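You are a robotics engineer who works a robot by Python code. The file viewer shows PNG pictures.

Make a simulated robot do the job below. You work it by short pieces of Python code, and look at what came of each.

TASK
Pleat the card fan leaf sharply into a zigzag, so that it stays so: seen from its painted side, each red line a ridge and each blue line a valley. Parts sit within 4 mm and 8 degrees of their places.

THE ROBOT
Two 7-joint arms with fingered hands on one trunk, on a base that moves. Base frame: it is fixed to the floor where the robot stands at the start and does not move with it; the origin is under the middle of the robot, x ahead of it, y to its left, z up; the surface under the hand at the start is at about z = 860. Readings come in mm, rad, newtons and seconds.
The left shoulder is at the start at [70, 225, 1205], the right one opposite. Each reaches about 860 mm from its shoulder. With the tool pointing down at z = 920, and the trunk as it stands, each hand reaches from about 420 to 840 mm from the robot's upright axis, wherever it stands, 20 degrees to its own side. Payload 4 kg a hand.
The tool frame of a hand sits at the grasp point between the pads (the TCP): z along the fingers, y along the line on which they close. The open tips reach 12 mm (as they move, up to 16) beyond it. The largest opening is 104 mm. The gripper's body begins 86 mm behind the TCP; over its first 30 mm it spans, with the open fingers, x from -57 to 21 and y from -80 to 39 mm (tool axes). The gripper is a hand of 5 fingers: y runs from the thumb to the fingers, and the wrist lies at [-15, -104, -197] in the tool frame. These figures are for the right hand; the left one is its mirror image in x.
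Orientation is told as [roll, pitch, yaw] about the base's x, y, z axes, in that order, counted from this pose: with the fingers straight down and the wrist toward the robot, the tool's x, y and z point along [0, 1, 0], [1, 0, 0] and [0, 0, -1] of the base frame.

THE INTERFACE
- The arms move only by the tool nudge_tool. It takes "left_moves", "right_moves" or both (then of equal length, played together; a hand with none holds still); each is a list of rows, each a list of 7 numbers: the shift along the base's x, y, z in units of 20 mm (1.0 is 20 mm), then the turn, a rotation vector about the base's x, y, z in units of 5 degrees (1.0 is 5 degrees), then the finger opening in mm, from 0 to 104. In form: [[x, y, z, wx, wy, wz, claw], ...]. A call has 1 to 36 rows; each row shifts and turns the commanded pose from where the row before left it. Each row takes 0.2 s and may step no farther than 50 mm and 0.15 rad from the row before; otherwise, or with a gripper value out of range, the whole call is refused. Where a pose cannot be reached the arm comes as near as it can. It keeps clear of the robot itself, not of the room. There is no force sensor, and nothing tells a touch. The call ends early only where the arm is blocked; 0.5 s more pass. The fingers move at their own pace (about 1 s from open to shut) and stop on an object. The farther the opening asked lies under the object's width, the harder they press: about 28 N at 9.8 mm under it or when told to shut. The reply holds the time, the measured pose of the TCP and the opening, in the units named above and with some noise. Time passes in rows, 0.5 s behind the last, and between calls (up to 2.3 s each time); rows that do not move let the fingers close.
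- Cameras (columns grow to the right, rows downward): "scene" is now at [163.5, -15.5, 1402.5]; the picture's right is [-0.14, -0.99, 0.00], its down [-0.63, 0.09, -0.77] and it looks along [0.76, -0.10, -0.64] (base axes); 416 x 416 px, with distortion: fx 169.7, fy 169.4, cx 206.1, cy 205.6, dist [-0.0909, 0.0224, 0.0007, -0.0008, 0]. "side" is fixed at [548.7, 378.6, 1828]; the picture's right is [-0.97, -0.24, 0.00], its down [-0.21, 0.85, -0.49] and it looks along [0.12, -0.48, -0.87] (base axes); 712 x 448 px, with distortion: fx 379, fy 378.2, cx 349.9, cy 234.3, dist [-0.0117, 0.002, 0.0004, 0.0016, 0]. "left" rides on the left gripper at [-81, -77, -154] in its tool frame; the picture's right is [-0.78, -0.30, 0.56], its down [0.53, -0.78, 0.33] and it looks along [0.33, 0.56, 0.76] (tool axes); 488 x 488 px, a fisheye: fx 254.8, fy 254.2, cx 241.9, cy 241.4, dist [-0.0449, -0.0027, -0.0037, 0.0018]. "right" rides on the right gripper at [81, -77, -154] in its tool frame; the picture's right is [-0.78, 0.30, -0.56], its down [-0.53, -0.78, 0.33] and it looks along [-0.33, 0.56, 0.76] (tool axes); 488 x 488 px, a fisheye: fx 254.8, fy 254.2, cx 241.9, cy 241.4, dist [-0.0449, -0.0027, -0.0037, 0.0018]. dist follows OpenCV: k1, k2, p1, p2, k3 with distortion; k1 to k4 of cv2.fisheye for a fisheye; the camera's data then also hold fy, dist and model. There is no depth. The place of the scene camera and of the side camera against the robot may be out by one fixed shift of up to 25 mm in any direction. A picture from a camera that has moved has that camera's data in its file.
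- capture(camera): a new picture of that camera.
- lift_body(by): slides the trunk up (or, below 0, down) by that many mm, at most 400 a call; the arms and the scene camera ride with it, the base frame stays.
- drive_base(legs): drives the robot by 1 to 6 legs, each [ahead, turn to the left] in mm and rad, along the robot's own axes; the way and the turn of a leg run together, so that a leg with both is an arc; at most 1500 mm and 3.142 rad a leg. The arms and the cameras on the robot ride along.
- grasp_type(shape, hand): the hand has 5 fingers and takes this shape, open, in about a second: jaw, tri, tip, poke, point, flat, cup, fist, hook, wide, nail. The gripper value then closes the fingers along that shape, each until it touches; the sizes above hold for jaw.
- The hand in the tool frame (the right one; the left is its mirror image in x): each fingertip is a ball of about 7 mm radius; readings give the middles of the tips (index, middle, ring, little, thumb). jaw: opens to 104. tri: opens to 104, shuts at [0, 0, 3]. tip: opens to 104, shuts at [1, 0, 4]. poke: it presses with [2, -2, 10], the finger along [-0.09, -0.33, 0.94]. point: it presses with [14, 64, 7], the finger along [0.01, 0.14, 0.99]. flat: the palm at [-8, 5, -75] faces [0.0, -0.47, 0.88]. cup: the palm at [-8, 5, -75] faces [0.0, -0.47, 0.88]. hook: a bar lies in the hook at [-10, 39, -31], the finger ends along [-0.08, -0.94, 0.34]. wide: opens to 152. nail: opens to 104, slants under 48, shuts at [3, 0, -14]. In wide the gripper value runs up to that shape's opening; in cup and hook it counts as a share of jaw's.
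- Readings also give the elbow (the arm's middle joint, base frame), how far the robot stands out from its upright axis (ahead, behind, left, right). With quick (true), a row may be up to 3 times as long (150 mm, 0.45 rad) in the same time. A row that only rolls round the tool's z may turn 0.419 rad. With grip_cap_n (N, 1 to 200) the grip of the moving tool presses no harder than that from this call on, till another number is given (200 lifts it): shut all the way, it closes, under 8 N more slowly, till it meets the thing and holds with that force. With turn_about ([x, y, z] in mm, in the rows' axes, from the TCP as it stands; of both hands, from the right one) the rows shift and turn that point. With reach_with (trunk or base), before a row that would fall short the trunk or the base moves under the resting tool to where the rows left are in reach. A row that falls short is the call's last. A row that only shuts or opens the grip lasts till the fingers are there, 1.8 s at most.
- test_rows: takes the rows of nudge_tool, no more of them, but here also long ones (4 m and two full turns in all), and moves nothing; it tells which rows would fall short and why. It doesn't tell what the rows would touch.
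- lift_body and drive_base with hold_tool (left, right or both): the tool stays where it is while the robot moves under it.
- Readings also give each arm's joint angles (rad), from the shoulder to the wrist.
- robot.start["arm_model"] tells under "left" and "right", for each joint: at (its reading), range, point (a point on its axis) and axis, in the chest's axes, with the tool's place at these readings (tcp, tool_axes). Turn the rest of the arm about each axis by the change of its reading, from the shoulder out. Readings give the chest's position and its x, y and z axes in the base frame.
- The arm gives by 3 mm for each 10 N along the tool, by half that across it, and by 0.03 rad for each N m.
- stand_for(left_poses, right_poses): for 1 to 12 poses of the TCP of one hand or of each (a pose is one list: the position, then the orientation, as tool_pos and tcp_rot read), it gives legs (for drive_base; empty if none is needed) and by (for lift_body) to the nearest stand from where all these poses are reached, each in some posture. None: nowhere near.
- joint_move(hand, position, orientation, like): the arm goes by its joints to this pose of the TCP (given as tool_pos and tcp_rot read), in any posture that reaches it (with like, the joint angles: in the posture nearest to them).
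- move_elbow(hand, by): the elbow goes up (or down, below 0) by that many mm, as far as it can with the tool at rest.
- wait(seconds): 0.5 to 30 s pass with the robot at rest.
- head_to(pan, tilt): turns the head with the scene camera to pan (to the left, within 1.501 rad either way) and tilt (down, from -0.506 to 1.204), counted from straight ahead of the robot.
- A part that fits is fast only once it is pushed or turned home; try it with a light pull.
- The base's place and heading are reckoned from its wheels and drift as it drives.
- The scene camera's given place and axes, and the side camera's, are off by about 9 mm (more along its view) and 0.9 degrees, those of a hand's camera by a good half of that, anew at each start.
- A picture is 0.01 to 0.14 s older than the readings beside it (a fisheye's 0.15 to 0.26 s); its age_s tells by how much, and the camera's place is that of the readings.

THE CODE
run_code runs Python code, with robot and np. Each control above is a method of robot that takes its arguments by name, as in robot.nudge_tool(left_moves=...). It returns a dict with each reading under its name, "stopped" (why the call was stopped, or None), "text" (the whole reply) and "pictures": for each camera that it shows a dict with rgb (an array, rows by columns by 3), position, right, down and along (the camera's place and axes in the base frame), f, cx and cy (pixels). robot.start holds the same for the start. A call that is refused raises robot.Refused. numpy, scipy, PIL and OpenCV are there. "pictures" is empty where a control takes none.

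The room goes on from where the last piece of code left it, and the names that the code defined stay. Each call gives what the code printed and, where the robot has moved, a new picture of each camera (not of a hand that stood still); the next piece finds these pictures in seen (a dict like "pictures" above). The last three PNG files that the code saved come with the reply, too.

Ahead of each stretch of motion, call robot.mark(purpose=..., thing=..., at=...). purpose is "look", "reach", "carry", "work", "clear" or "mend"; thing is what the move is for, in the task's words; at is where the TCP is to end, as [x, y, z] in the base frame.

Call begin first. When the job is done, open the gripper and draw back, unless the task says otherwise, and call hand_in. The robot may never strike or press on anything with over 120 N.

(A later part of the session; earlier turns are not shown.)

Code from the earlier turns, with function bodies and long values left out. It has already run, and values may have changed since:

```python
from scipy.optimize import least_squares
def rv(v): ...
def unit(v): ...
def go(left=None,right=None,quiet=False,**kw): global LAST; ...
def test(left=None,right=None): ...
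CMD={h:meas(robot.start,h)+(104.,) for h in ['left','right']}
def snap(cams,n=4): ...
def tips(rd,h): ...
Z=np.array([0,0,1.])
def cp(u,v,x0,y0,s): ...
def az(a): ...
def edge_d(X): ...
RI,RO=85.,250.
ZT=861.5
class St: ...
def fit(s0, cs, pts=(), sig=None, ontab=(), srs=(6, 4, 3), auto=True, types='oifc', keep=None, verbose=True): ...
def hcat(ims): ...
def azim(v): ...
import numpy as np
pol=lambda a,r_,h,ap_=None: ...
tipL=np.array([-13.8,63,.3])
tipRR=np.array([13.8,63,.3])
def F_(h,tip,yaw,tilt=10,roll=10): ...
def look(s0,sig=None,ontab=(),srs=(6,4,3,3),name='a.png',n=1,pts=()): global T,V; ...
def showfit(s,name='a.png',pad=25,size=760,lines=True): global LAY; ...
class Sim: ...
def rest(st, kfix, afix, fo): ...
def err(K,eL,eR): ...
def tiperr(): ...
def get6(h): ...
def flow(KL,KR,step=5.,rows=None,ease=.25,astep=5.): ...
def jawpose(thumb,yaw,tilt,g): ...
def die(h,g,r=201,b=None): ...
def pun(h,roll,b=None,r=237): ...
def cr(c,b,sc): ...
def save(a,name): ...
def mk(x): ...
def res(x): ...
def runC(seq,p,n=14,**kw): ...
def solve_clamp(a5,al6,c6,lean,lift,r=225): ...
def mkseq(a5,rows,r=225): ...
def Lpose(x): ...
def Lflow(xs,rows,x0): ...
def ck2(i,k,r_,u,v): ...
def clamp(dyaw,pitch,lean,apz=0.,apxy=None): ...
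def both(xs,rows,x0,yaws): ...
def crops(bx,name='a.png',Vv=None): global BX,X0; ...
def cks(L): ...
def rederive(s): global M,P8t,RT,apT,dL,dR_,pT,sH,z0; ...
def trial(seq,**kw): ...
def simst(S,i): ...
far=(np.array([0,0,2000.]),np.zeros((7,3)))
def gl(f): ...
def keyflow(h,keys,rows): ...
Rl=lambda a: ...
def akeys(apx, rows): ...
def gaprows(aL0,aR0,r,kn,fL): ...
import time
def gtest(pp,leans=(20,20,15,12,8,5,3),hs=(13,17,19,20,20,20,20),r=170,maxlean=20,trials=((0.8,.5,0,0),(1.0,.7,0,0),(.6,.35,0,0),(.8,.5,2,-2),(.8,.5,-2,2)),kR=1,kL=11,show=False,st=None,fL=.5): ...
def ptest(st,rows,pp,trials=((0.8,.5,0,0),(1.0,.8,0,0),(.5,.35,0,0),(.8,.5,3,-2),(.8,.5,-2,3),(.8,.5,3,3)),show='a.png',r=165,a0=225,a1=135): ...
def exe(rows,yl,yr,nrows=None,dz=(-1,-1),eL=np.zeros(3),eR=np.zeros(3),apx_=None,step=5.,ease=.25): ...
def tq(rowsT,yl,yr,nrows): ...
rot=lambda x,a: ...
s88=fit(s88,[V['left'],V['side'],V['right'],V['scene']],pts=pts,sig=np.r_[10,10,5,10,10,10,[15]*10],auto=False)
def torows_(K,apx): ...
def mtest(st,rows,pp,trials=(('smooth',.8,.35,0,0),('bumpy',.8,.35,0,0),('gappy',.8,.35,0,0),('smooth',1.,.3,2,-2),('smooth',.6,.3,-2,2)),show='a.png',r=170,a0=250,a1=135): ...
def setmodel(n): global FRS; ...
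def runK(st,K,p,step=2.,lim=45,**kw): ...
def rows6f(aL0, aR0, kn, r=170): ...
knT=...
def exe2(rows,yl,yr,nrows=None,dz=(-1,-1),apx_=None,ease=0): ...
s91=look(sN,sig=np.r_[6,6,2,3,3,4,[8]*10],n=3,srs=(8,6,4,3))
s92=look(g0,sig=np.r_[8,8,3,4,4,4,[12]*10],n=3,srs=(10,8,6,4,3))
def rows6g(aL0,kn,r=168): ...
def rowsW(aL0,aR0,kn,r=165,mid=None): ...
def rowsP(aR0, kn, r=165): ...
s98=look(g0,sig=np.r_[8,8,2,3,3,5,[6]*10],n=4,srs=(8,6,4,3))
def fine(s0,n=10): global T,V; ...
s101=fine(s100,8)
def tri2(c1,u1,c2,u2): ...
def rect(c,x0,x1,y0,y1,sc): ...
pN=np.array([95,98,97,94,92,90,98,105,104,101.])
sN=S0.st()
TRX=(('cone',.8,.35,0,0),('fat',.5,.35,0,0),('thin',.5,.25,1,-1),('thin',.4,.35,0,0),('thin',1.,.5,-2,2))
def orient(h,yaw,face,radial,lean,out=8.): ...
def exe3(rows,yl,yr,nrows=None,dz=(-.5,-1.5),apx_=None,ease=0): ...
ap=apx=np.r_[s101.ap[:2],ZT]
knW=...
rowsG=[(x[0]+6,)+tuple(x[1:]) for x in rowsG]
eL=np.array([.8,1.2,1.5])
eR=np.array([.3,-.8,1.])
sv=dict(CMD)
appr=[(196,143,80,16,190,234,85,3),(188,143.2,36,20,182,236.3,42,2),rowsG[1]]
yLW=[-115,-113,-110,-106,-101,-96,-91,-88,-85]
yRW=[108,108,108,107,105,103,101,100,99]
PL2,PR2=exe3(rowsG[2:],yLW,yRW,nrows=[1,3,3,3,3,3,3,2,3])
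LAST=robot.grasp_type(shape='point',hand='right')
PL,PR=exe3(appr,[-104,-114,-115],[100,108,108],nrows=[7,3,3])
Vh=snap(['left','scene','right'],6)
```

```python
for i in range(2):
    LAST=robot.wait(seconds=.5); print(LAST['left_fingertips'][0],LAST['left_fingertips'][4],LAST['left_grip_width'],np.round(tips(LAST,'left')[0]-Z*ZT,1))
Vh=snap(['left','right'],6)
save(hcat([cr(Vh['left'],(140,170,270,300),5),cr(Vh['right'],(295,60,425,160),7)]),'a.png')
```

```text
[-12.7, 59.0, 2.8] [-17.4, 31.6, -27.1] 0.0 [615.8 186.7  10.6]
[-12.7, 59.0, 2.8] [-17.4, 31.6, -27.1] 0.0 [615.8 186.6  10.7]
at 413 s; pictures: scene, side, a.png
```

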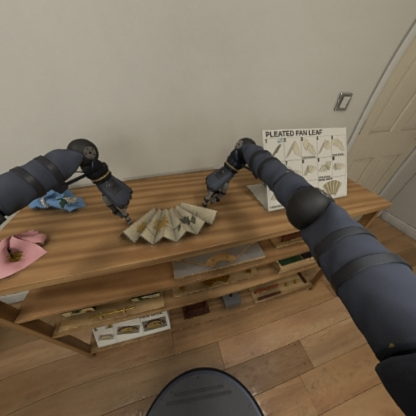

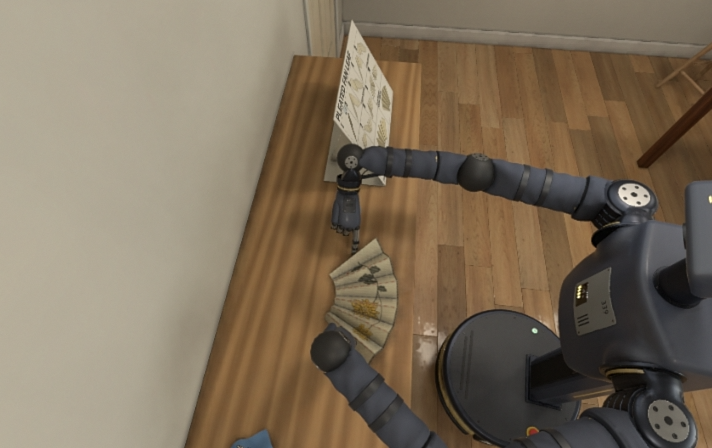

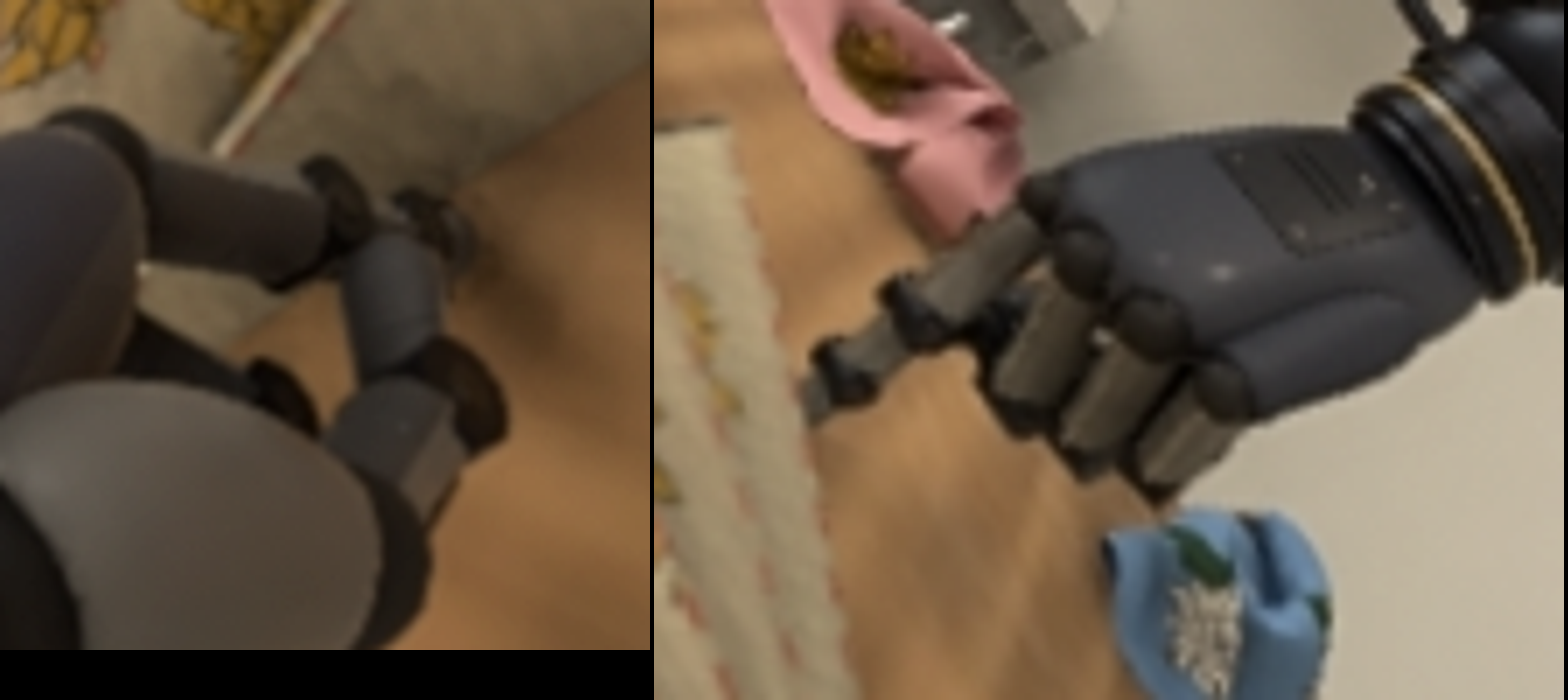

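```python
robot.mark(purpose='mend',thing='card fan leaf',at=[float(x) for x in CMD['left'][0]])
LAST=robot.grasp_type(shape='point',hand='left'); print(LAST['left_fingertips'],LAST['left_grip_width']); tiperr()
Vh=snap(['left'],4)
save(cr(Vh['left'],(140,170,270,300),5),'a.png')
```

```text
[[-12.7, 59.0, 2.8], [9.7, -7.1, -56.8], [25.2, -9.1, -62.7], [36.7, -9.7, -66.9], [-17.4, 31.6, -27.1]] 0.0
tip err {'left': [5.4, 5.5, 0.7], 'right': [0.5, -0.2, -1.2]} dist 271.5
at 414 s; pictures: scene, side, a.png
```

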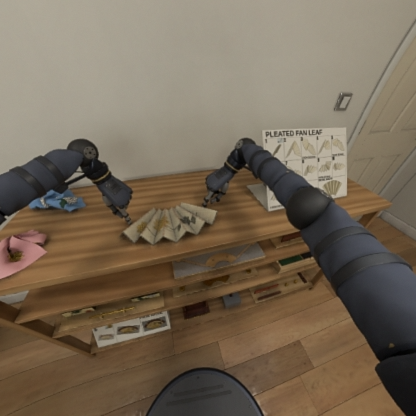

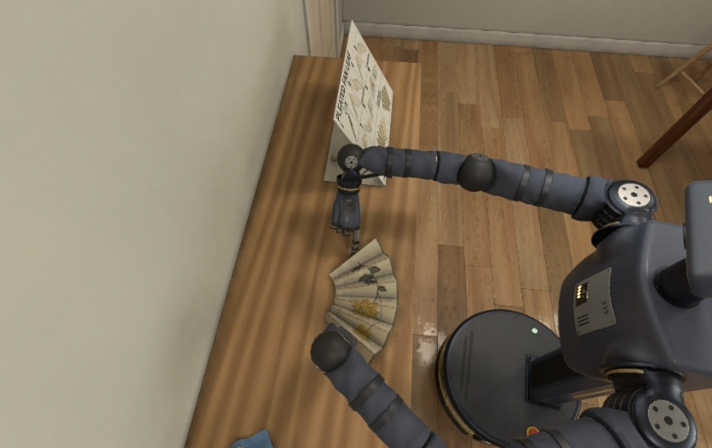

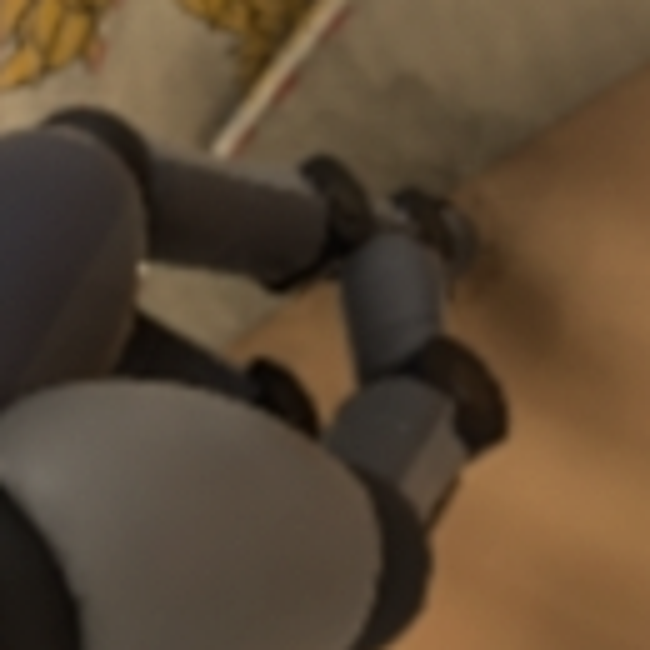

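```python
tipL0=tipL.copy(); tipL=np.array([-12.7,59.,2.8])
AX={'left':unit(np.array([-.02,.26,.965])),'right':unit(np.array([.01,.14,.99]))}
def orient(h,yaw,face,radial,lean,out=8.):
    u=unit(Z+np.tan(np.radians(lean))*az(face)+np.tan(np.radians(out))*az(radial))
    return least_squares(lambda x:-F_(h,np.zeros(3),yaw,x[0],x[1])[1]@AX[h]-u,[8+lean,out]).x
tiperr()
eL=np.array([1.,1.5,.8]); eR=np.array([.3,-.5,0.])
PL,PR=exe3(rowsG[2:5],yLW[:3],yRW[:3],nrows=[3,3,3])
print(str(test(PL,PR))[:60])
robot.mark(purpose='work',thing='card fan leaf',at=[float(x) for x in PR[-1][0]])
go(PL,PR); tiperr(); print(LAST['left_fingertips'][0])
S=mtest(sN,rowsG,pN,trials=TRX[:1],a0=245,a1=132,r=182,show='c.png')
s103=look(simst(S,4),sig=np.r_[12,12,2,3,3,6,[10]*10],n=2,srs=(10,8,6,4,3))
save(cr(snap(['scene'],4)['scene'],(115,180,225,250),10),'b.png')
```

```text
tip err {'left': [2.0, 2.0, 0.9], 'right': [0.5, -0.2, -1.2]} dist 271.5
every row is in reach
left fingertips at the last pose, as n
left pos [613.1 176.  914.2] rpy [   9.3   35.1 -110.1] grip 0.0 err [-0.6 -0.1  0.5] [ 0.1  0.1 -0. ] q [ 1.63  0.52 -1.53  1.35  1.58 -1.52 -1.18]
right pos [651.4 -98.  887.2] rpy [-11.2   8.4 108.1] grip 0.0 err [ 0.1 -1.1  1.5] [-0.   0.2  0. ] q [ 1.4   0.36 -1.18  0.98  1.7  -1.46 -1.39]
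tip err {'left': [0.5, 0.8, 0.9], 'right': [0.2, -0.8, -1.3]} dist 184.2
[-12.7, 59.4, 2.8]
cone set 104 104 104 104 104 104 104 104 104 104 up 5 Fmax 8 ap [-10. -18.   2.]
apex [768.6  48.7 860.7] edge_d 296.5 folds [-145.7  112.5 -127.5  126.9  -96.6  116.5  -97.4  128.5 -178.6  130. ]
 azim [-149.7 -152.4 -156.8 -165.4 -166.9 -175.5  176.8  172.1  161.7  163.5  161.4  153.7]
 z_out [ 36.5 -14.5  34.1  -2.7  48.9  12.2  52.4   4.7  30.9 -20.7  30.7  -9.6]
 z_in [11.9 -5.5 11.  -1.4 16.1  3.6 17.3  1.1 10.  -7.6  9.9 -3.8]
 d_out [68.4 61.9 58.  48.3 52.6 47.2 56.5 55.7 73.5 69.  74.  89. ]
 sd folds [ 4.2  9.8  3.1  3.7  3.8  9.7  3.9 10.   1.5 10. ] rms 1.17 [4, 11, 7]
r 203 az 154.2 h 14.6 ['P11 n=13.1 s0=24.1 s1=18.4']
r 176 az 211.9 h 13.2 ['P1 n=-7.5 s0=10.9 s1=25.9']
at 416 s; pictures: scene, right, left, side, c.png, a.png, b.png
```

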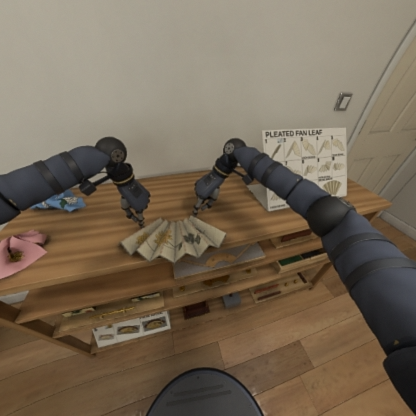

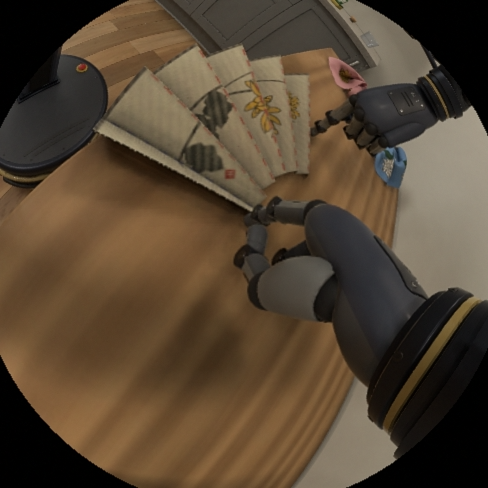

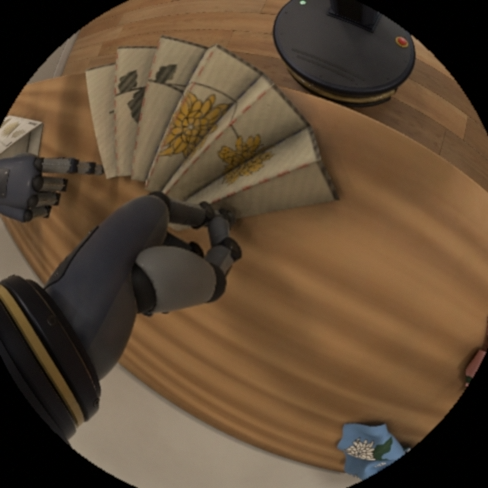

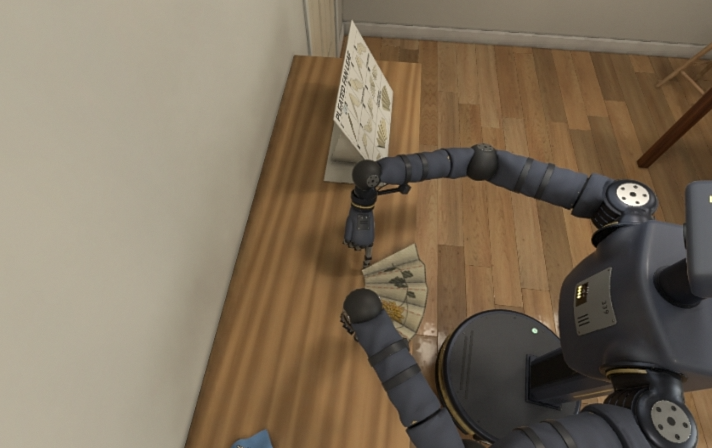

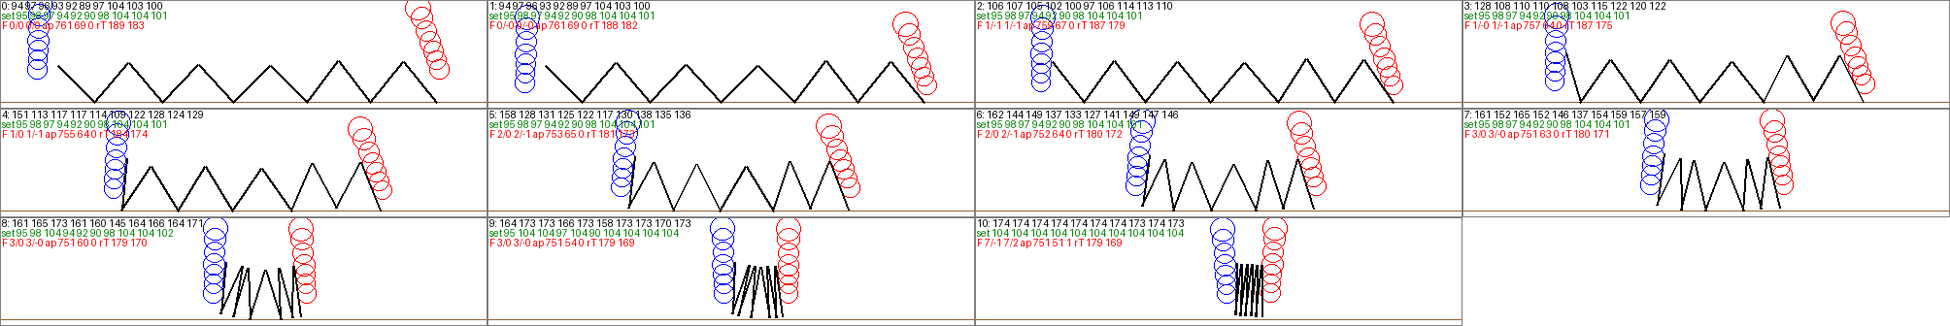

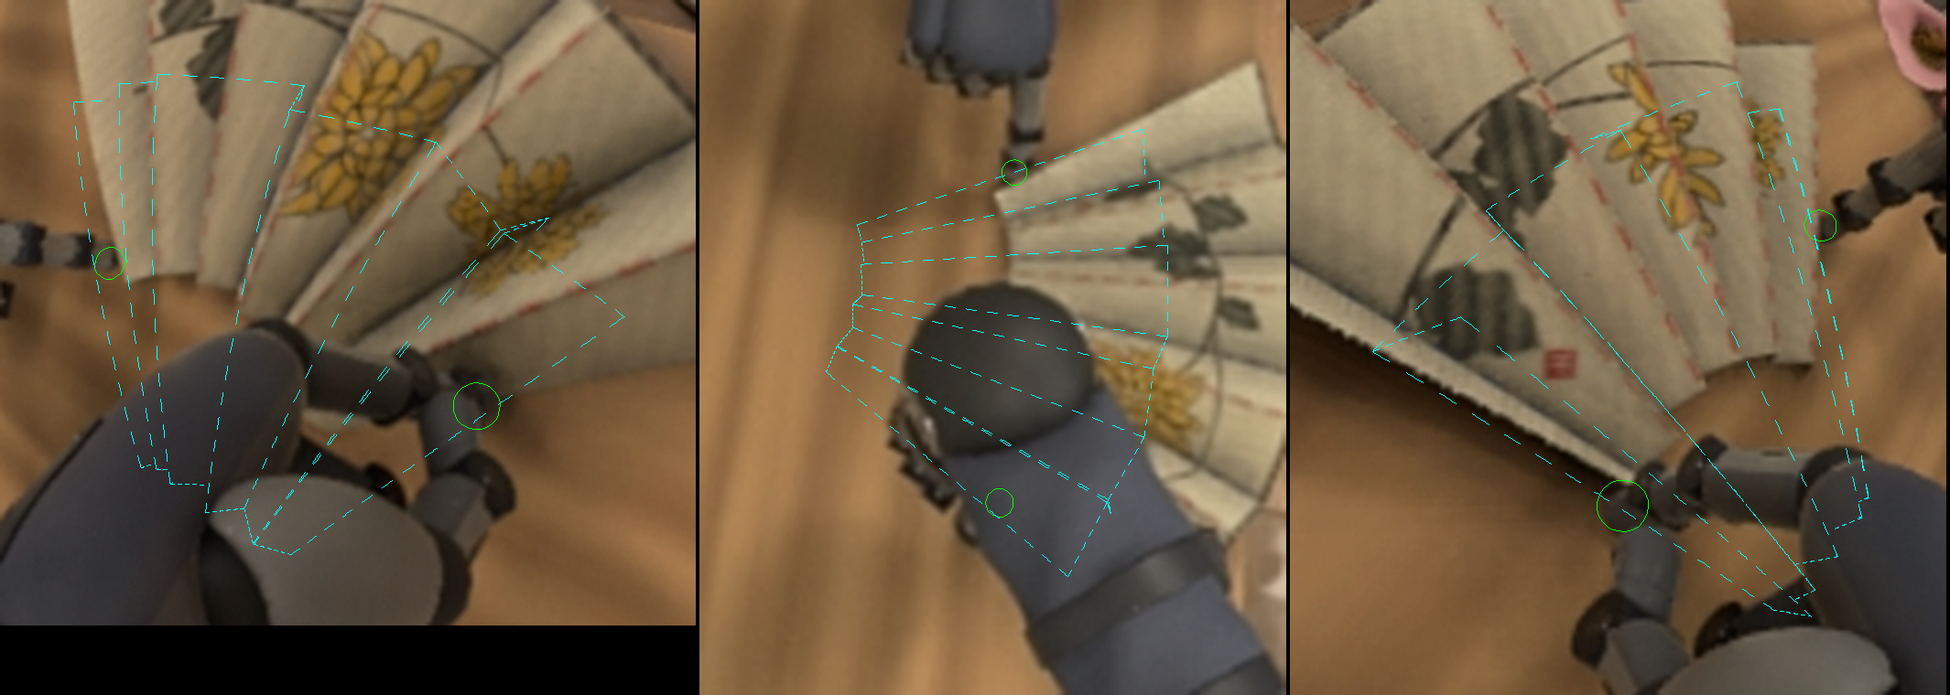

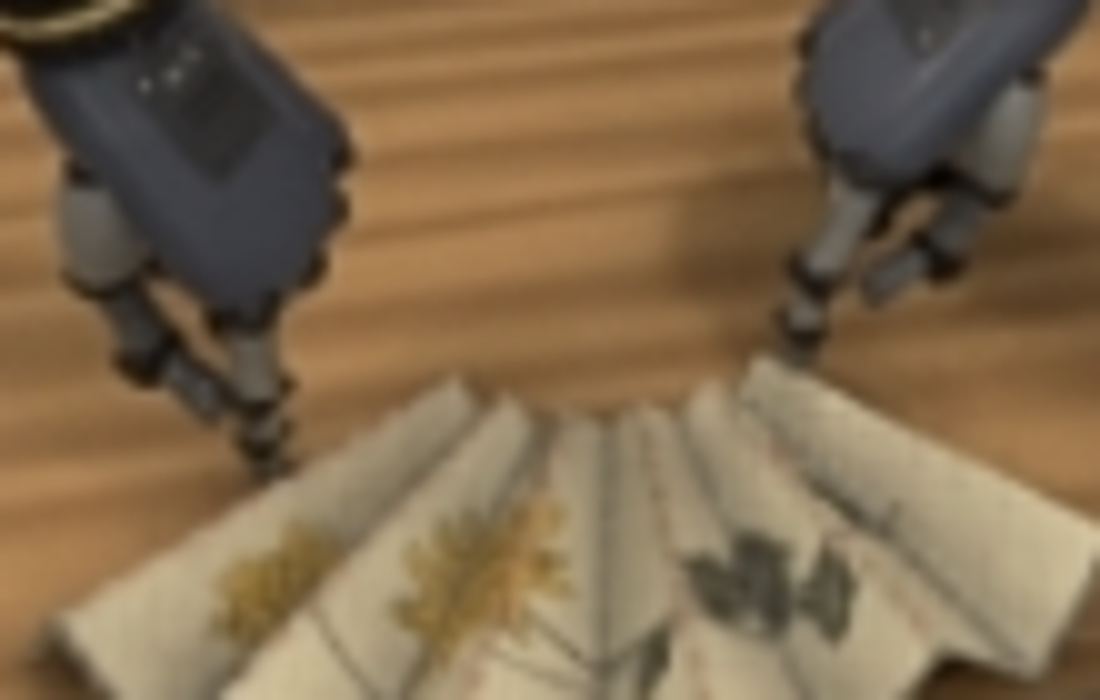

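```python
V=snap(['left','side','right','scene'],6); T=[tips(LAST,'left')[0],tips(LAST,'right')[0]]
crops([('left',(75,25,350,240),2.5),('side',(345,232,435,352),5.2),('right',(85,35,335,225),2.9)])
save(cr(V['scene'],(112,195,235,275),12),'b.png')
```

```text
X0 [np.int64(0), np.int64(691), np.int64(1163)]
at 416 s; pictures: a.png, b.png
```

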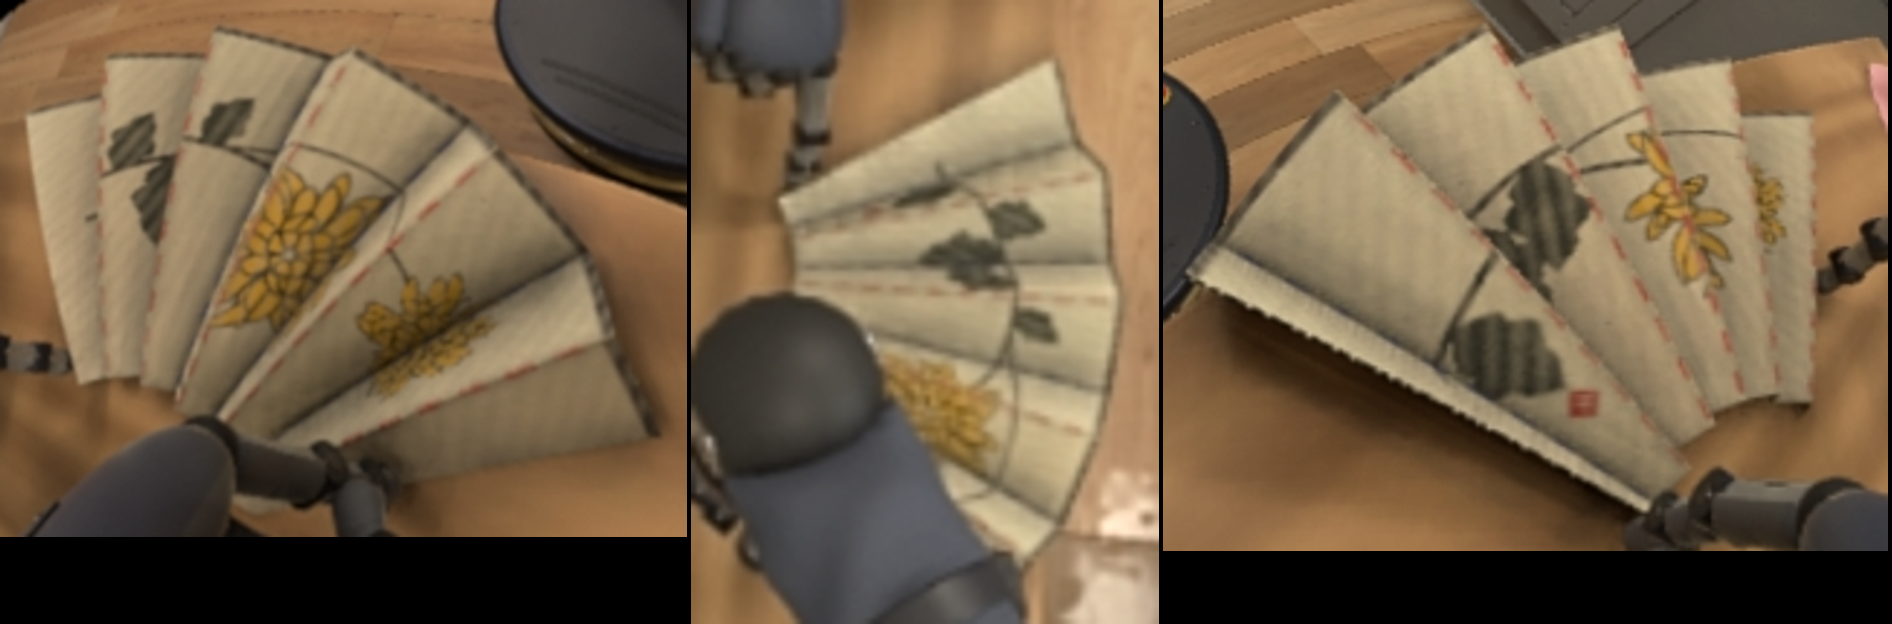

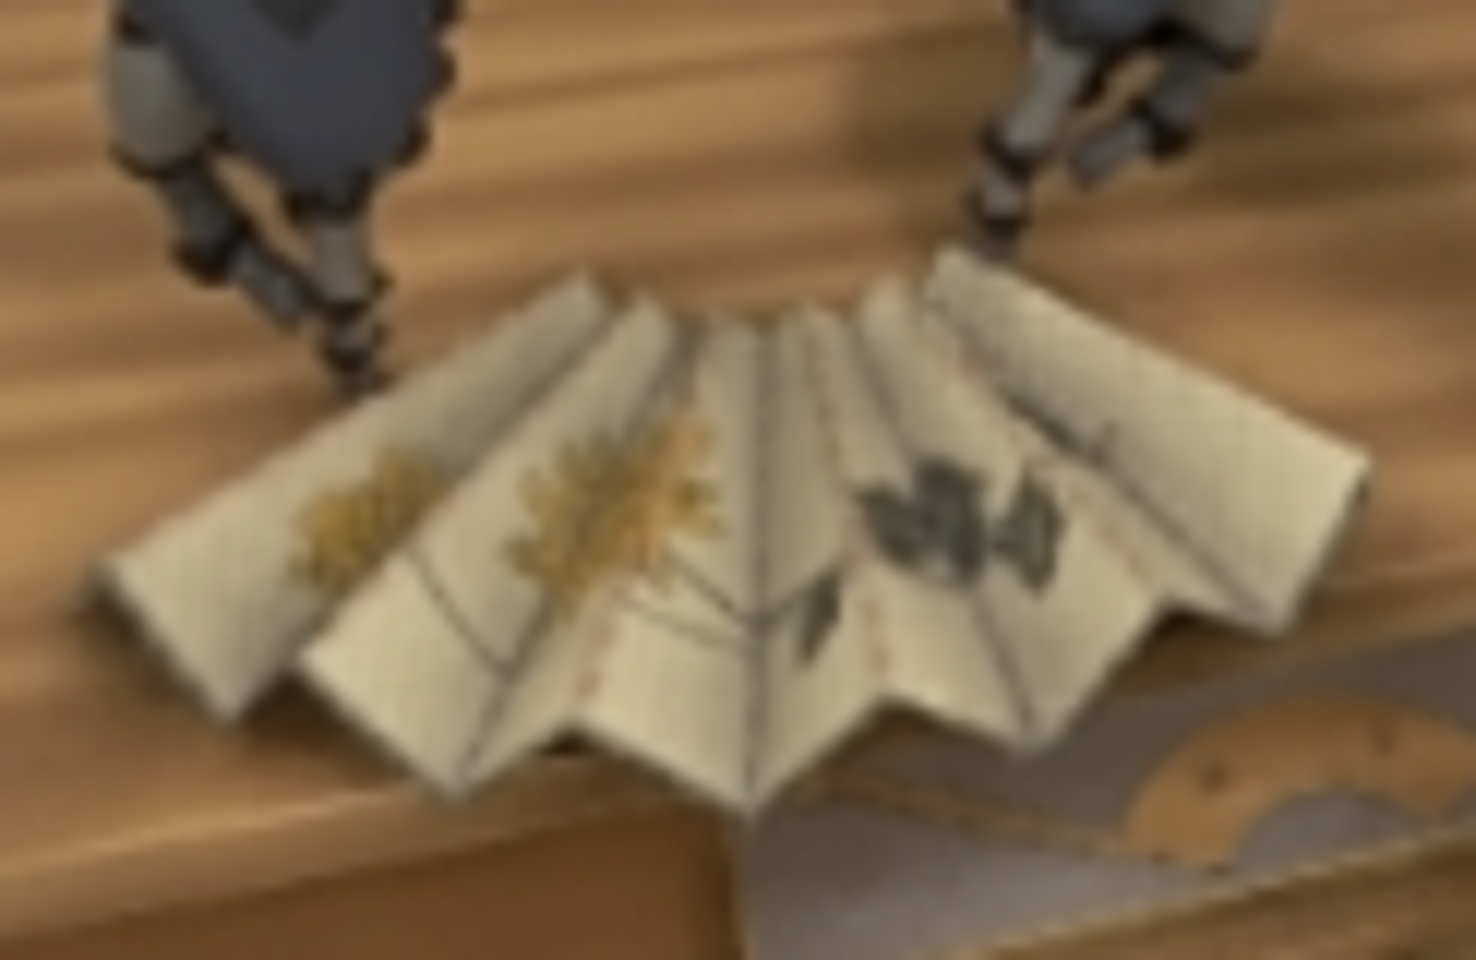

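```python
pts=cks([(0,RO,25,113),(2,RO,106,54),(4,RO,216,27),(6,RO,353,47),(7,RO,475,115),(8,RO,505,143),(9,RO,591,250),(10,RO,621,334),(11,RO,662,437),(0,RI,80,386),(4,RI,141,386),(6,RI,175,402),
(0,RO,1057,58),(0,RI,778,198),(1,RO,1080,142),(2,RO,1107,168),(3,RO,1113,265),(4,RO,1121,300),(5,RO,1116,390),(7,RO,1063,525),
(0,RO,1185,272),(1,RO,1215,241),(2,RO,1337,89),(4,RO,1483,28),(6,RO,1620,26),(8,RO,1732,59),(10,RO,1813,113),(10,RI,1812,403),(8,RI,1776,396),(4,RI,1716,424),(2,RI,1690,468)])
pts+=[(3,k,RO,cp(u,v,112,195,12)) for k,u,v in [(10,100,570),(9,228,728),(8,297,660),(7,455,803),(6,572,722),(5,750,818),(4,885,692),(3,1032,758),(2,1163,603),(1,1282,640),(0,1374,462)]]
g0=St(s101.ap+np.array([-80,-20,0]),rv([0,0,np.radians(-10)])@s101.R,s101.fo,s101.kref)
s103=fit(g0,[V['left'],V['side'],V['right'],V['scene']],pts=pts,sig=np.r_[30,30,5,10,10,20,[15]*10],auto=False)
s103=fit(s103,[V['left'],V['side'],V['right'],V['scene']],pts=pts,sig=np.r_[30,30,5,10,10,20,[15]*10],auto=False); s103.V=V
showfit(s103,size=480)
Mm=s103.M(); com=Mm[0]+np.mean(Mm[1][:-1]+Mm[1][1:],0)/2*181; print('com',np.round(com),edge_d(com))
```

```text
apex [691.7  23.6 859.3] edge_d 216.9 folds [ -95.8   96.2  -96.7   91.8  -92.6   91.9  -96.4  101.7 -103.6  100.1]
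 azim [-140.6 -148.7 -156.8 -164.7 -172.9  178.7  170.4  162.1  154.3  147.   139.3  131.6]
 z_out [36.2 -2.1 36.7 -2.6 35.8 -1.3 36.7 -0.8 39.1 -2.3 37.9 -2.2]
 z_in [10.8 -2.2 11.  -2.3 10.7 -1.9 11.  -1.7 11.8 -2.3 11.4 -2.2]
 d_out [  7.1 -12.  -20.9 -30.8 -30.1 -30.  -19.   -8.6  10.9  27.2  52.7  77. ]
 sd folds [0.8 0.9 0.9 1.1 1.  1.  1.1 0.9 0.9 0.9] rms 0.92 [0, 0, 0, 0]
 pt res [0.3 0.4 1.2 1.2 1.5 2.1 0.4 0.8 0.8 0.2 0.3 3.5 0.3 0.2 0.1 0.7 0.7 0.5 1.4 0.1 0.1 0.4 0.4 0.7 0.8 0.8 0.7 0.  2.2 0.5 0.4 0.5 0.3 0.6 0.4 0.3 0.2 0.5 1.2
 0.5 0.1 0.5]
apex [691.7  23.5 859.2] edge_d 216.9 folds [ -95.8   96.2  -96.7   91.8  -92.6   92.   -96.5  101.7 -103.6  100.1]
 azim [-140.6 -148.7 -156.8 -164.7 -172.9  178.7  170.4  162.1  154.3  147.   139.3  131.6]
 z_out [36.1 -2.2 36.7 -2.6 35.7 -1.3 36.7 -0.9 39.  -2.4 37.9 -2.3]
 z_in [10.8 -2.3 10.9 -2.4 10.6 -2.  11.  -1.8 11.7 -2.3 11.4 -2.3]
 d_out [  7.1 -12.  -20.9 -30.8 -30.1 -30.  -19.   -8.6  10.9  27.2  52.7  77. ]
 sd folds [0.8 0.9 0.9 1.1 1.  1.  1.1 0.9 0.9 0.9] rms 0.91 [0, 0, 0, 0]
 pt res [0.3 0.4 1.2 1.2 1.5 2.1 0.4 0.8 0.8 0.2 0.3 3.5 0.3 0.2 0.1 0.7 0.7 0.5 1.4 0.1 0.1 0.4 0.4 0.7 0.8 0.8 0.7 0.  2.2 0.5 0.4 0.5 0.3 0.6 0.4 0.3 0.2 0.5 1.2
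 0.5 0.1 0.5]
r 156 az 132.9 h 14.6 ['P11 n=8.0 s0=17.3 s1=15.3']
r 100 az 223.1 h 13.2 ['P1 n=-4.4 s0=-4.4 s1=25.1']
com [530.  38. 874.] 58.63971509614878
at 416 s; pictures: a.png
```

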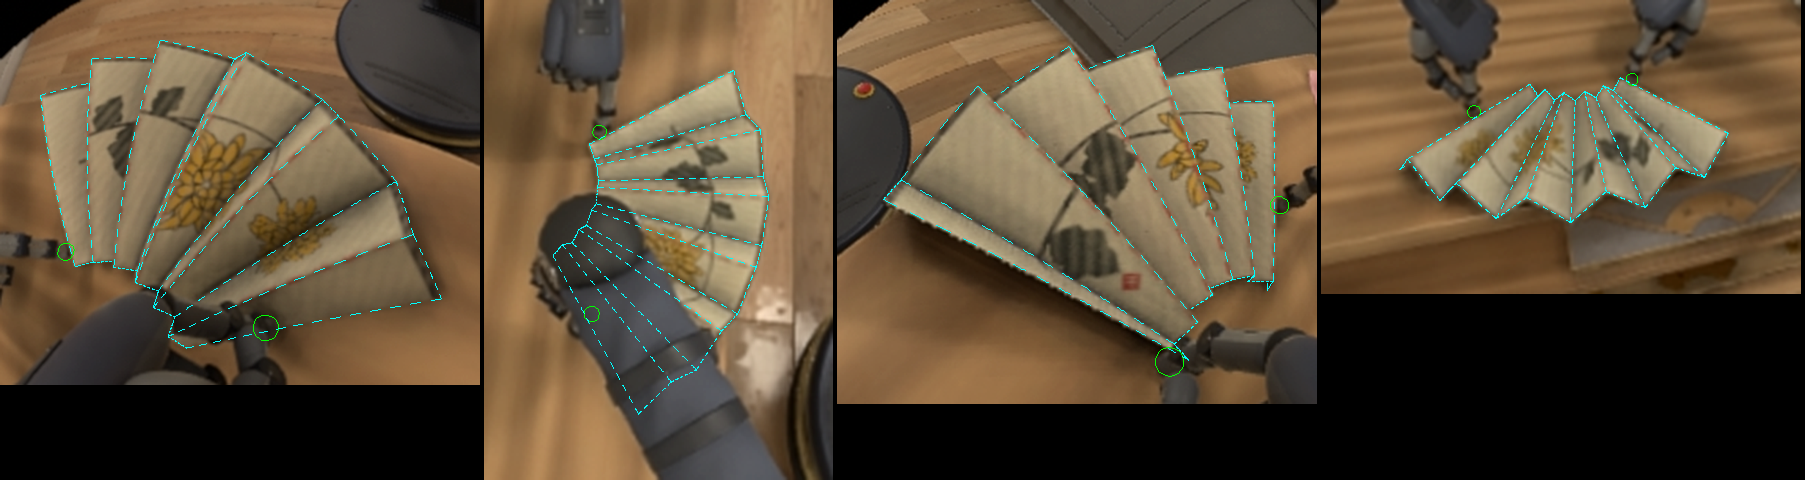

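```python
setmodel('cone')
ev=[(188,143.2,24,20,182,236.3,24,2)]+rowsG[1:5]
K=akeys(np.r_[s101.ap[:2],ZT],ev); t_=time.time()
for muf in (.4,.5,.6,.7,.8):
    for mut in (.15,.25,.35,.5):
        S_=runK(sN,K,pN,muf=muf,mut=mut,lim=200); a_=S_.a
        print(muf,mut,np.round(a_[:2]),[round(np.linalg.norm(k_[0][:2]-a_[:2])) for k_ in K[-1]],int(np.abs(S_.st().fo).mean()))
print(time.time()-t_)
```

```text
0.4 0.15 [697.  54.] [139, 125] 98
0.4 0.25 [699.  49.] [143, 123] 99
0.4 0.35 [714.  44.] [158, 129] 105
0.4 0.5 [740.  49.] [177, 153] 116
0.5 0.15 [698.  54.] [139, 125] 98
0.5 0.25 [711.  50.] [152, 131] 104
0.5 0.35 [739.  51.] [176, 153] 116
0.5 0.5 [752.  63.] [182, 170] 121
0.6 0.15 [704.  55.] [143, 130] 101
0.6 0.25 [747.  60.] [178, 165] 119
0.6 0.35 [752.  64.] [181, 170] 121
0.6 0.5 [754.  66.] [183, 174] 122
0.7 0.15 [747.  60.] [178, 165] 119
0.7 0.25 [752.  62.] [182, 170] 121
0.7 0.35 [754.  64.] [183, 172] 122
0.7 0.5 [755.  66.] [183, 175] 123
0.8 0.15 [752.  60.] [183, 168] 121
0.8 0.25 [754.  63.] [183, 172] 122
0.8 0.35 [755.  65.] [184, 173] 122
0.8 0.5 [756.  66.] [184, 176] 123
34.51095247268677
at 416 s; pictures: none, as the robot has not moved
```

```python
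pB=np.array([104,104,97,90,93,92,97,102,104,100.])
g0=rest(St(np.array([775.,50,ZT]),s101.R,s101.fo,s101.kref),11,152,np.array([-103,102,-97,90,-92,92,-97,102,-103,100.])); g0=St(np.r_[g0.ap[:2],ZT+.3],g0.R,g0.fo,g0.kref)
S0=Sim(g0,(far,far),p=pB.copy(),mut=.2)
for i in range(15): S0.step((far,far),1)
sB=S0.st(); aB=[azim(e)%360 for e in sB.M()[1]]; print(np.round(sB.fo),np.round(aB,1))
TRF=(('cone',.4,.25,0,0),('cone',.5,.15,0,0),('cone',.3,.3,0,0),('cone',.3,.2,0,0),('cone',.5,.25,0,0))
def rowsS(aL0,aR0,kn,r=185):
    out=[(r,aL0,24,kn[0][4],r,aR0,24,kn[0][5]),(r,aL0,kn[0][2],kn[0][4],r,aR0,kn[0][3],kn[0][5])]
    for dl,g,hl,hr,tl,tr in kn: aL=aL0+np.degrees(dl/r); out.append((r,aL,hl,tl,r,aL+np.degrees(g/r),hr,tr))
    return out
for nm,hr0,hl0 in (('seat',10.3,11),('press',9,11),('press,highL',9,16)):
    kn=[(2,225,hl0,hr0,20,15),(3,190,hl0+1,hr0,20,15),(4,155,hl0+3,hr0+1,18,15),(5,120,17,15,14,13),(6,90,19,18,10,9),(7,62,19,19,6,5),(8,42,19,19,2,2),(10,26,19,19,-2,-2)]
    print(nm); S=mtest(sB,rowsS(aB[11],aB[1],kn),pB,trials=TRF,a0=245,a1=140,r=180,show='a.png' if nm=='press' else 'c.png')
```

```text
[-103.  103.  -98.   90.  -92.   91.  -98.  102. -102.  100.] [238.4 230.8 223.4 216.  207.5 199.  190.7 182.3 174.8 167.2 159.6 151.9]
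seat
cone set 101 104 104 104 104 104 104 104 104 104 up 3 Fmax 6 ap [-34.  -8.  -0.]
cone set 101 104 104 104 104 104 104 104 104 104 up 5 Fmax 7 ap [-28. -22.   5.]
cone set 101 104 97 90 93 92 97 102 104 100 up 3 Fmax 2 ap [-128.  107.   -0.]
cone set 101 104 97 90 93 92 97 102 104 100 up 2 Fmax 1 ap [-131.  112.   -0.]
cone set 102 104 104 104 104 104 104 104 104 104 up 6 Fmax 7 ap [-26. -28.   4.]
press
cone set 97 104 104 104 104 104 104 104 104 104 up 3 Fmax 6 ap [-30.  -9.  -0.]
cone set 97 104 104 104 104 104 104 104 104 104 up 5 Fmax 7 ap [-26.  -9.   5.]
cone set 97 104 97 90 93 92 97 102 104 100 up 3 Fmax 3 ap [-127.  105.   -0.]
cone set 97 104 97 90 93 92 97 102 104 100 up 4 Fmax 2 ap [-130.  111.   -0.]
cone set 97 104 104 104 104 104 104 104 104 104 up 7 Fmax 7 ap [-26. -26.   5.]
press,highL
cone set 97 104 104 104 104 104 104 104 104 104 up 3 Fmax 6 ap [-30. -12.  -0.]
cone set 96 104 104 104 104 104 104 104 104 104 up 4 Fmax 6 ap [-25.  -3.   0.]
cone set 97 104 97 90 93 92 97 102 104 100 up 1 Fmax 3 ap [-125.  101.   -0.]
cone set 96 104 97 90 93 92 97 102 104 100 up 3 Fmax 2 ap [-128.  107.   -0.]
cone set 97 104 104 104 104 104 104 104 104 104 up 7 Fmax 7 ap [-22. -17.   0.]
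at 416 s; pictures: a.png, c.png
```

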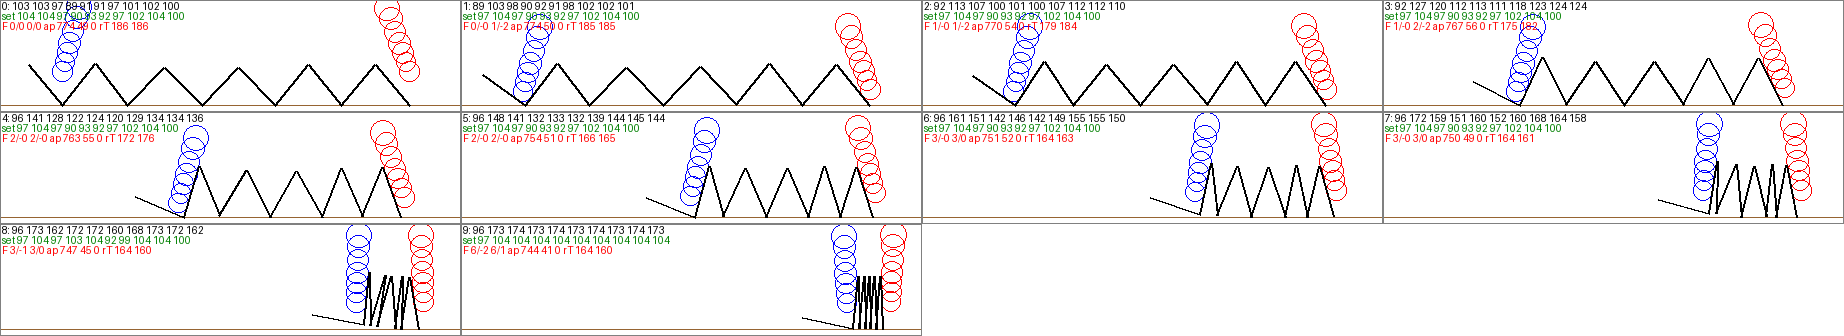

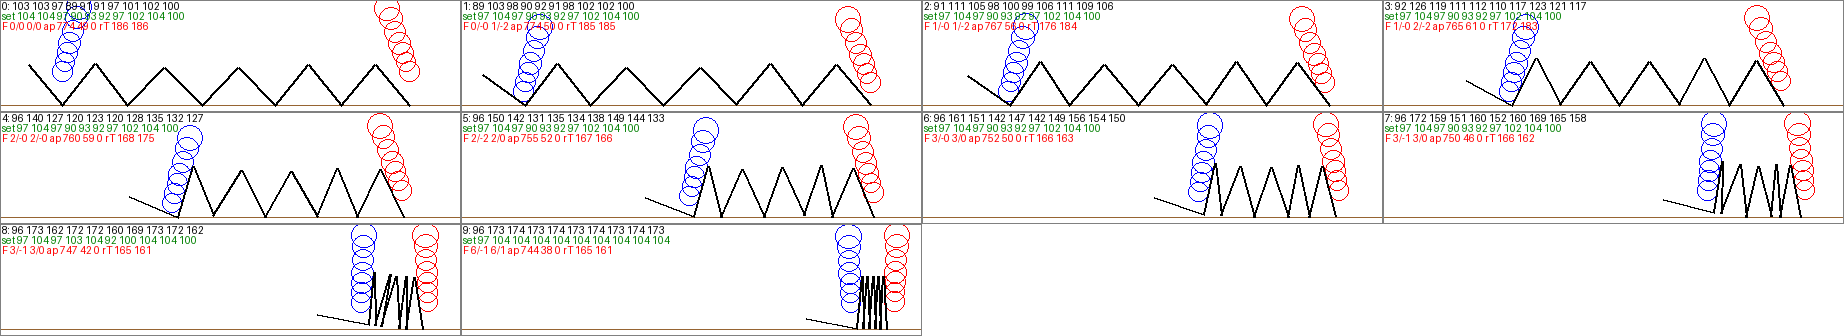

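```python
def mkrest(s,p_,mut=.2):
    g=St(np.r_[s.ap[:2],ZT+.5],s.R,s.fo,s.kref); S0=Sim(g,(far,far),p=p_.copy(),mut=mut)
    for i in range(12): S0.step((far,far),1)
    return S0.st()
p91=np.array([98,67,56,90,96,91,99,97,99,100.]); e91=mkrest(s91,p91); a91=np.r_[s91.ap[:2],ZT]; a92=np.r_[s92.ap[:2],ZT]
K1=akeys(a91,[(170,177.2,20,12,170,228.6,20,12),(170,177.2,12,12,170,228.6,10,12),(170,177.9,12,12,170,223.4,9.5,12),(170,178.5,12.3,14,170,216.3,8.5,12)])+akeys(a92,[(168,175.7,15.5,16,168,206.4,13,14),(168,176.1,16.5,18,168,200,15,11)])
p88=np.array([100,70,57,82,95,89,100,103,101,103.]); e88=mkrest(s88,p88); a88=np.r_[s88.ap[:2],ZT]
K2=akeys(a88,rows6f(180,233.8,knT)[:5])
print('seen: gap112 apex (760.5,53.6) r 170/165 | gap70 apex (754.6,44) r 164/159 || ride-over folds 96 39 94 156 136 108, apex (760,72)')
for muf,mut in [(.25,.3),(.3,.2),(.3,.3),(.35,.25),(.4,.15),(.4,.25),(.5,.15),(.5,.25),(.6,.15)]:
    S_=runK(e91,K1,p91,muf=muf,mut=mut,lim=200); o=[]
    for i in (3,5): a_=S_.rec[i][0]; o+=[np.round(a_[:2]).tolist(),[round(np.linalg.norm(k_[0][:2]-a_[:2])) for k_ in K1[i]]]
    S2=runK(e88,err(K2,Z*.5,Z*1.5),p88,muf=muf,mut=mut,lim=200)
    print(muf,mut,o,'||',np.abs(np.round(S2.st().fo[:6])).astype(int),np.round(S2.a[:2]))
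```

```text
seen: gap112 apex (760.5,53.6) r 170/165 | gap70 apex (754.6,44) r 164/159 || ride-over folds 96 39 94 156 136 108, apex (760,72)
0.25 0.3 [[760.0, 64.0], [168, 169], [750.0, 52.0], [157, 157]] || [99 63 60 80 94 90] [760.  75.]
0.3 0.2 [[760.0, 64.0], [167, 168], [751.0, 50.0], [159, 158]] || [99 67 60 80 94 90] [757.  69.]
0.3 0.3 [[761.0, 64.0], [169, 169], [757.0, 60.0], [164, 167]] || [99 64 60 80 94 90] [759.  72.]
0.35 0.25 [[761.0, 64.0], [169, 168], [754.0, 49.0], [162, 161]] || [ 99 105  98 142 152 125] [761.  80.]
0.4 0.15 [[760.0, 64.0], [167, 168], [755.0, 45.0], [163, 160]] || [ 99 108  95 139 153 128] [761.  80.]
0.4 0.25 [[761.0, 63.0], [169, 169], [759.0, 55.0], [166, 167]] || [ 99 107  97 141 153 126] [761.  80.]
0.5 0.15 [[761.0, 63.0], [168, 168], [758.0, 41.0], [167, 162]] || [ 99 108  95 138 153 130] [762.  79.]
0.5 0.25 [[762.0, 63.0], [169, 169], [760.0, 52.0], [168, 167]] || [ 99 108  96 139 153 129] [762.  79.]
0.6 0.15 [[761.0, 63.0], [169, 168], [760.0, 38.0], [169, 163]] || [ 99 109  95 137 154 131] [762.  79.]
at 416 s; pictures: none, as the robot has not moved
```

```python
import inspect
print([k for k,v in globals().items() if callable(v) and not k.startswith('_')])
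print([ (k,type(v).__name__) for k,v in vars(s103).items()])
from PIL import Image
ims=[robot.capture(camera=c)['pictures'][c]['rgb'] for c in ['side','left','right']]
Image.fromarray(ims[0]).resize((1424,896),Image.LANCZOS).save('a.png')
Image.fromarray(np.hstack(ims[1:])).resize((1952,976),Image.LANCZOS).save('b.png')
```

```text
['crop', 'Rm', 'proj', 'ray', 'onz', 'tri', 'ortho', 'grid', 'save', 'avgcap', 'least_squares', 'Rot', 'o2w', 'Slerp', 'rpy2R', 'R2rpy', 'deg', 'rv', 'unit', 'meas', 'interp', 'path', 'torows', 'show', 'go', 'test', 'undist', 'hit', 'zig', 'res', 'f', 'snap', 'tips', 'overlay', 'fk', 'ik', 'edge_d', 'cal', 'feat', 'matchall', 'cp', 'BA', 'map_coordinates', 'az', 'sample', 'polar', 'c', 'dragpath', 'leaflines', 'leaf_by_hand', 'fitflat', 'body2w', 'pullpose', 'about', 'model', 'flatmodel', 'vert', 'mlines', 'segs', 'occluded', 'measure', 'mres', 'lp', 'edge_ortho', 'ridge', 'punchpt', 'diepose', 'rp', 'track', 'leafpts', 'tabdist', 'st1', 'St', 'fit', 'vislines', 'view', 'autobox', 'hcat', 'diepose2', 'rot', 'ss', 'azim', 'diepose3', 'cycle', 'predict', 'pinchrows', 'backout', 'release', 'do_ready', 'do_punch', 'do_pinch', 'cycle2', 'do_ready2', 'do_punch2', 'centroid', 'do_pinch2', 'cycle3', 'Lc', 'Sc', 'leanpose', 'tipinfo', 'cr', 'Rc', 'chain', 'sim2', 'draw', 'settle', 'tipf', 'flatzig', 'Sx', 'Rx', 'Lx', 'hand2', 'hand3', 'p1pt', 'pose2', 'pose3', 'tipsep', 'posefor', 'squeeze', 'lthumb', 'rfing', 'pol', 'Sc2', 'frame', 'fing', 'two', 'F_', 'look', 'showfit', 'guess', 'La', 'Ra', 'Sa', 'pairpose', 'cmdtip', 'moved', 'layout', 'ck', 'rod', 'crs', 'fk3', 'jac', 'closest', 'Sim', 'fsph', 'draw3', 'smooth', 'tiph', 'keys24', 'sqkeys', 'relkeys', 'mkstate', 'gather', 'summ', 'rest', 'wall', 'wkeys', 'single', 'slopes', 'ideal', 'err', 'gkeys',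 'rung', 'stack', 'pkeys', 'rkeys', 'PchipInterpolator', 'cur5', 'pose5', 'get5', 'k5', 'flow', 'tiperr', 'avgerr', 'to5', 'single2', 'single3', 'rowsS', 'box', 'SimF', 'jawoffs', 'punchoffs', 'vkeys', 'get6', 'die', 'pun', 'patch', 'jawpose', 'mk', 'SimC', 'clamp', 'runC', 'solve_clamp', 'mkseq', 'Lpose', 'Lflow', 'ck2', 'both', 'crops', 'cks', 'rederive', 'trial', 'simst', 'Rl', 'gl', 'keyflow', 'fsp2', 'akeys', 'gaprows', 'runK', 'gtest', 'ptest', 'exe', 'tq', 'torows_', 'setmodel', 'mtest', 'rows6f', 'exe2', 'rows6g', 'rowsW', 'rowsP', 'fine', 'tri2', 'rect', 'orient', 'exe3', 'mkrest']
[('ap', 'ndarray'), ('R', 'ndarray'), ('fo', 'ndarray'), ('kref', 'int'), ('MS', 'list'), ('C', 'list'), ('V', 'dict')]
at 416 s; pictures: a.png, b.png
```

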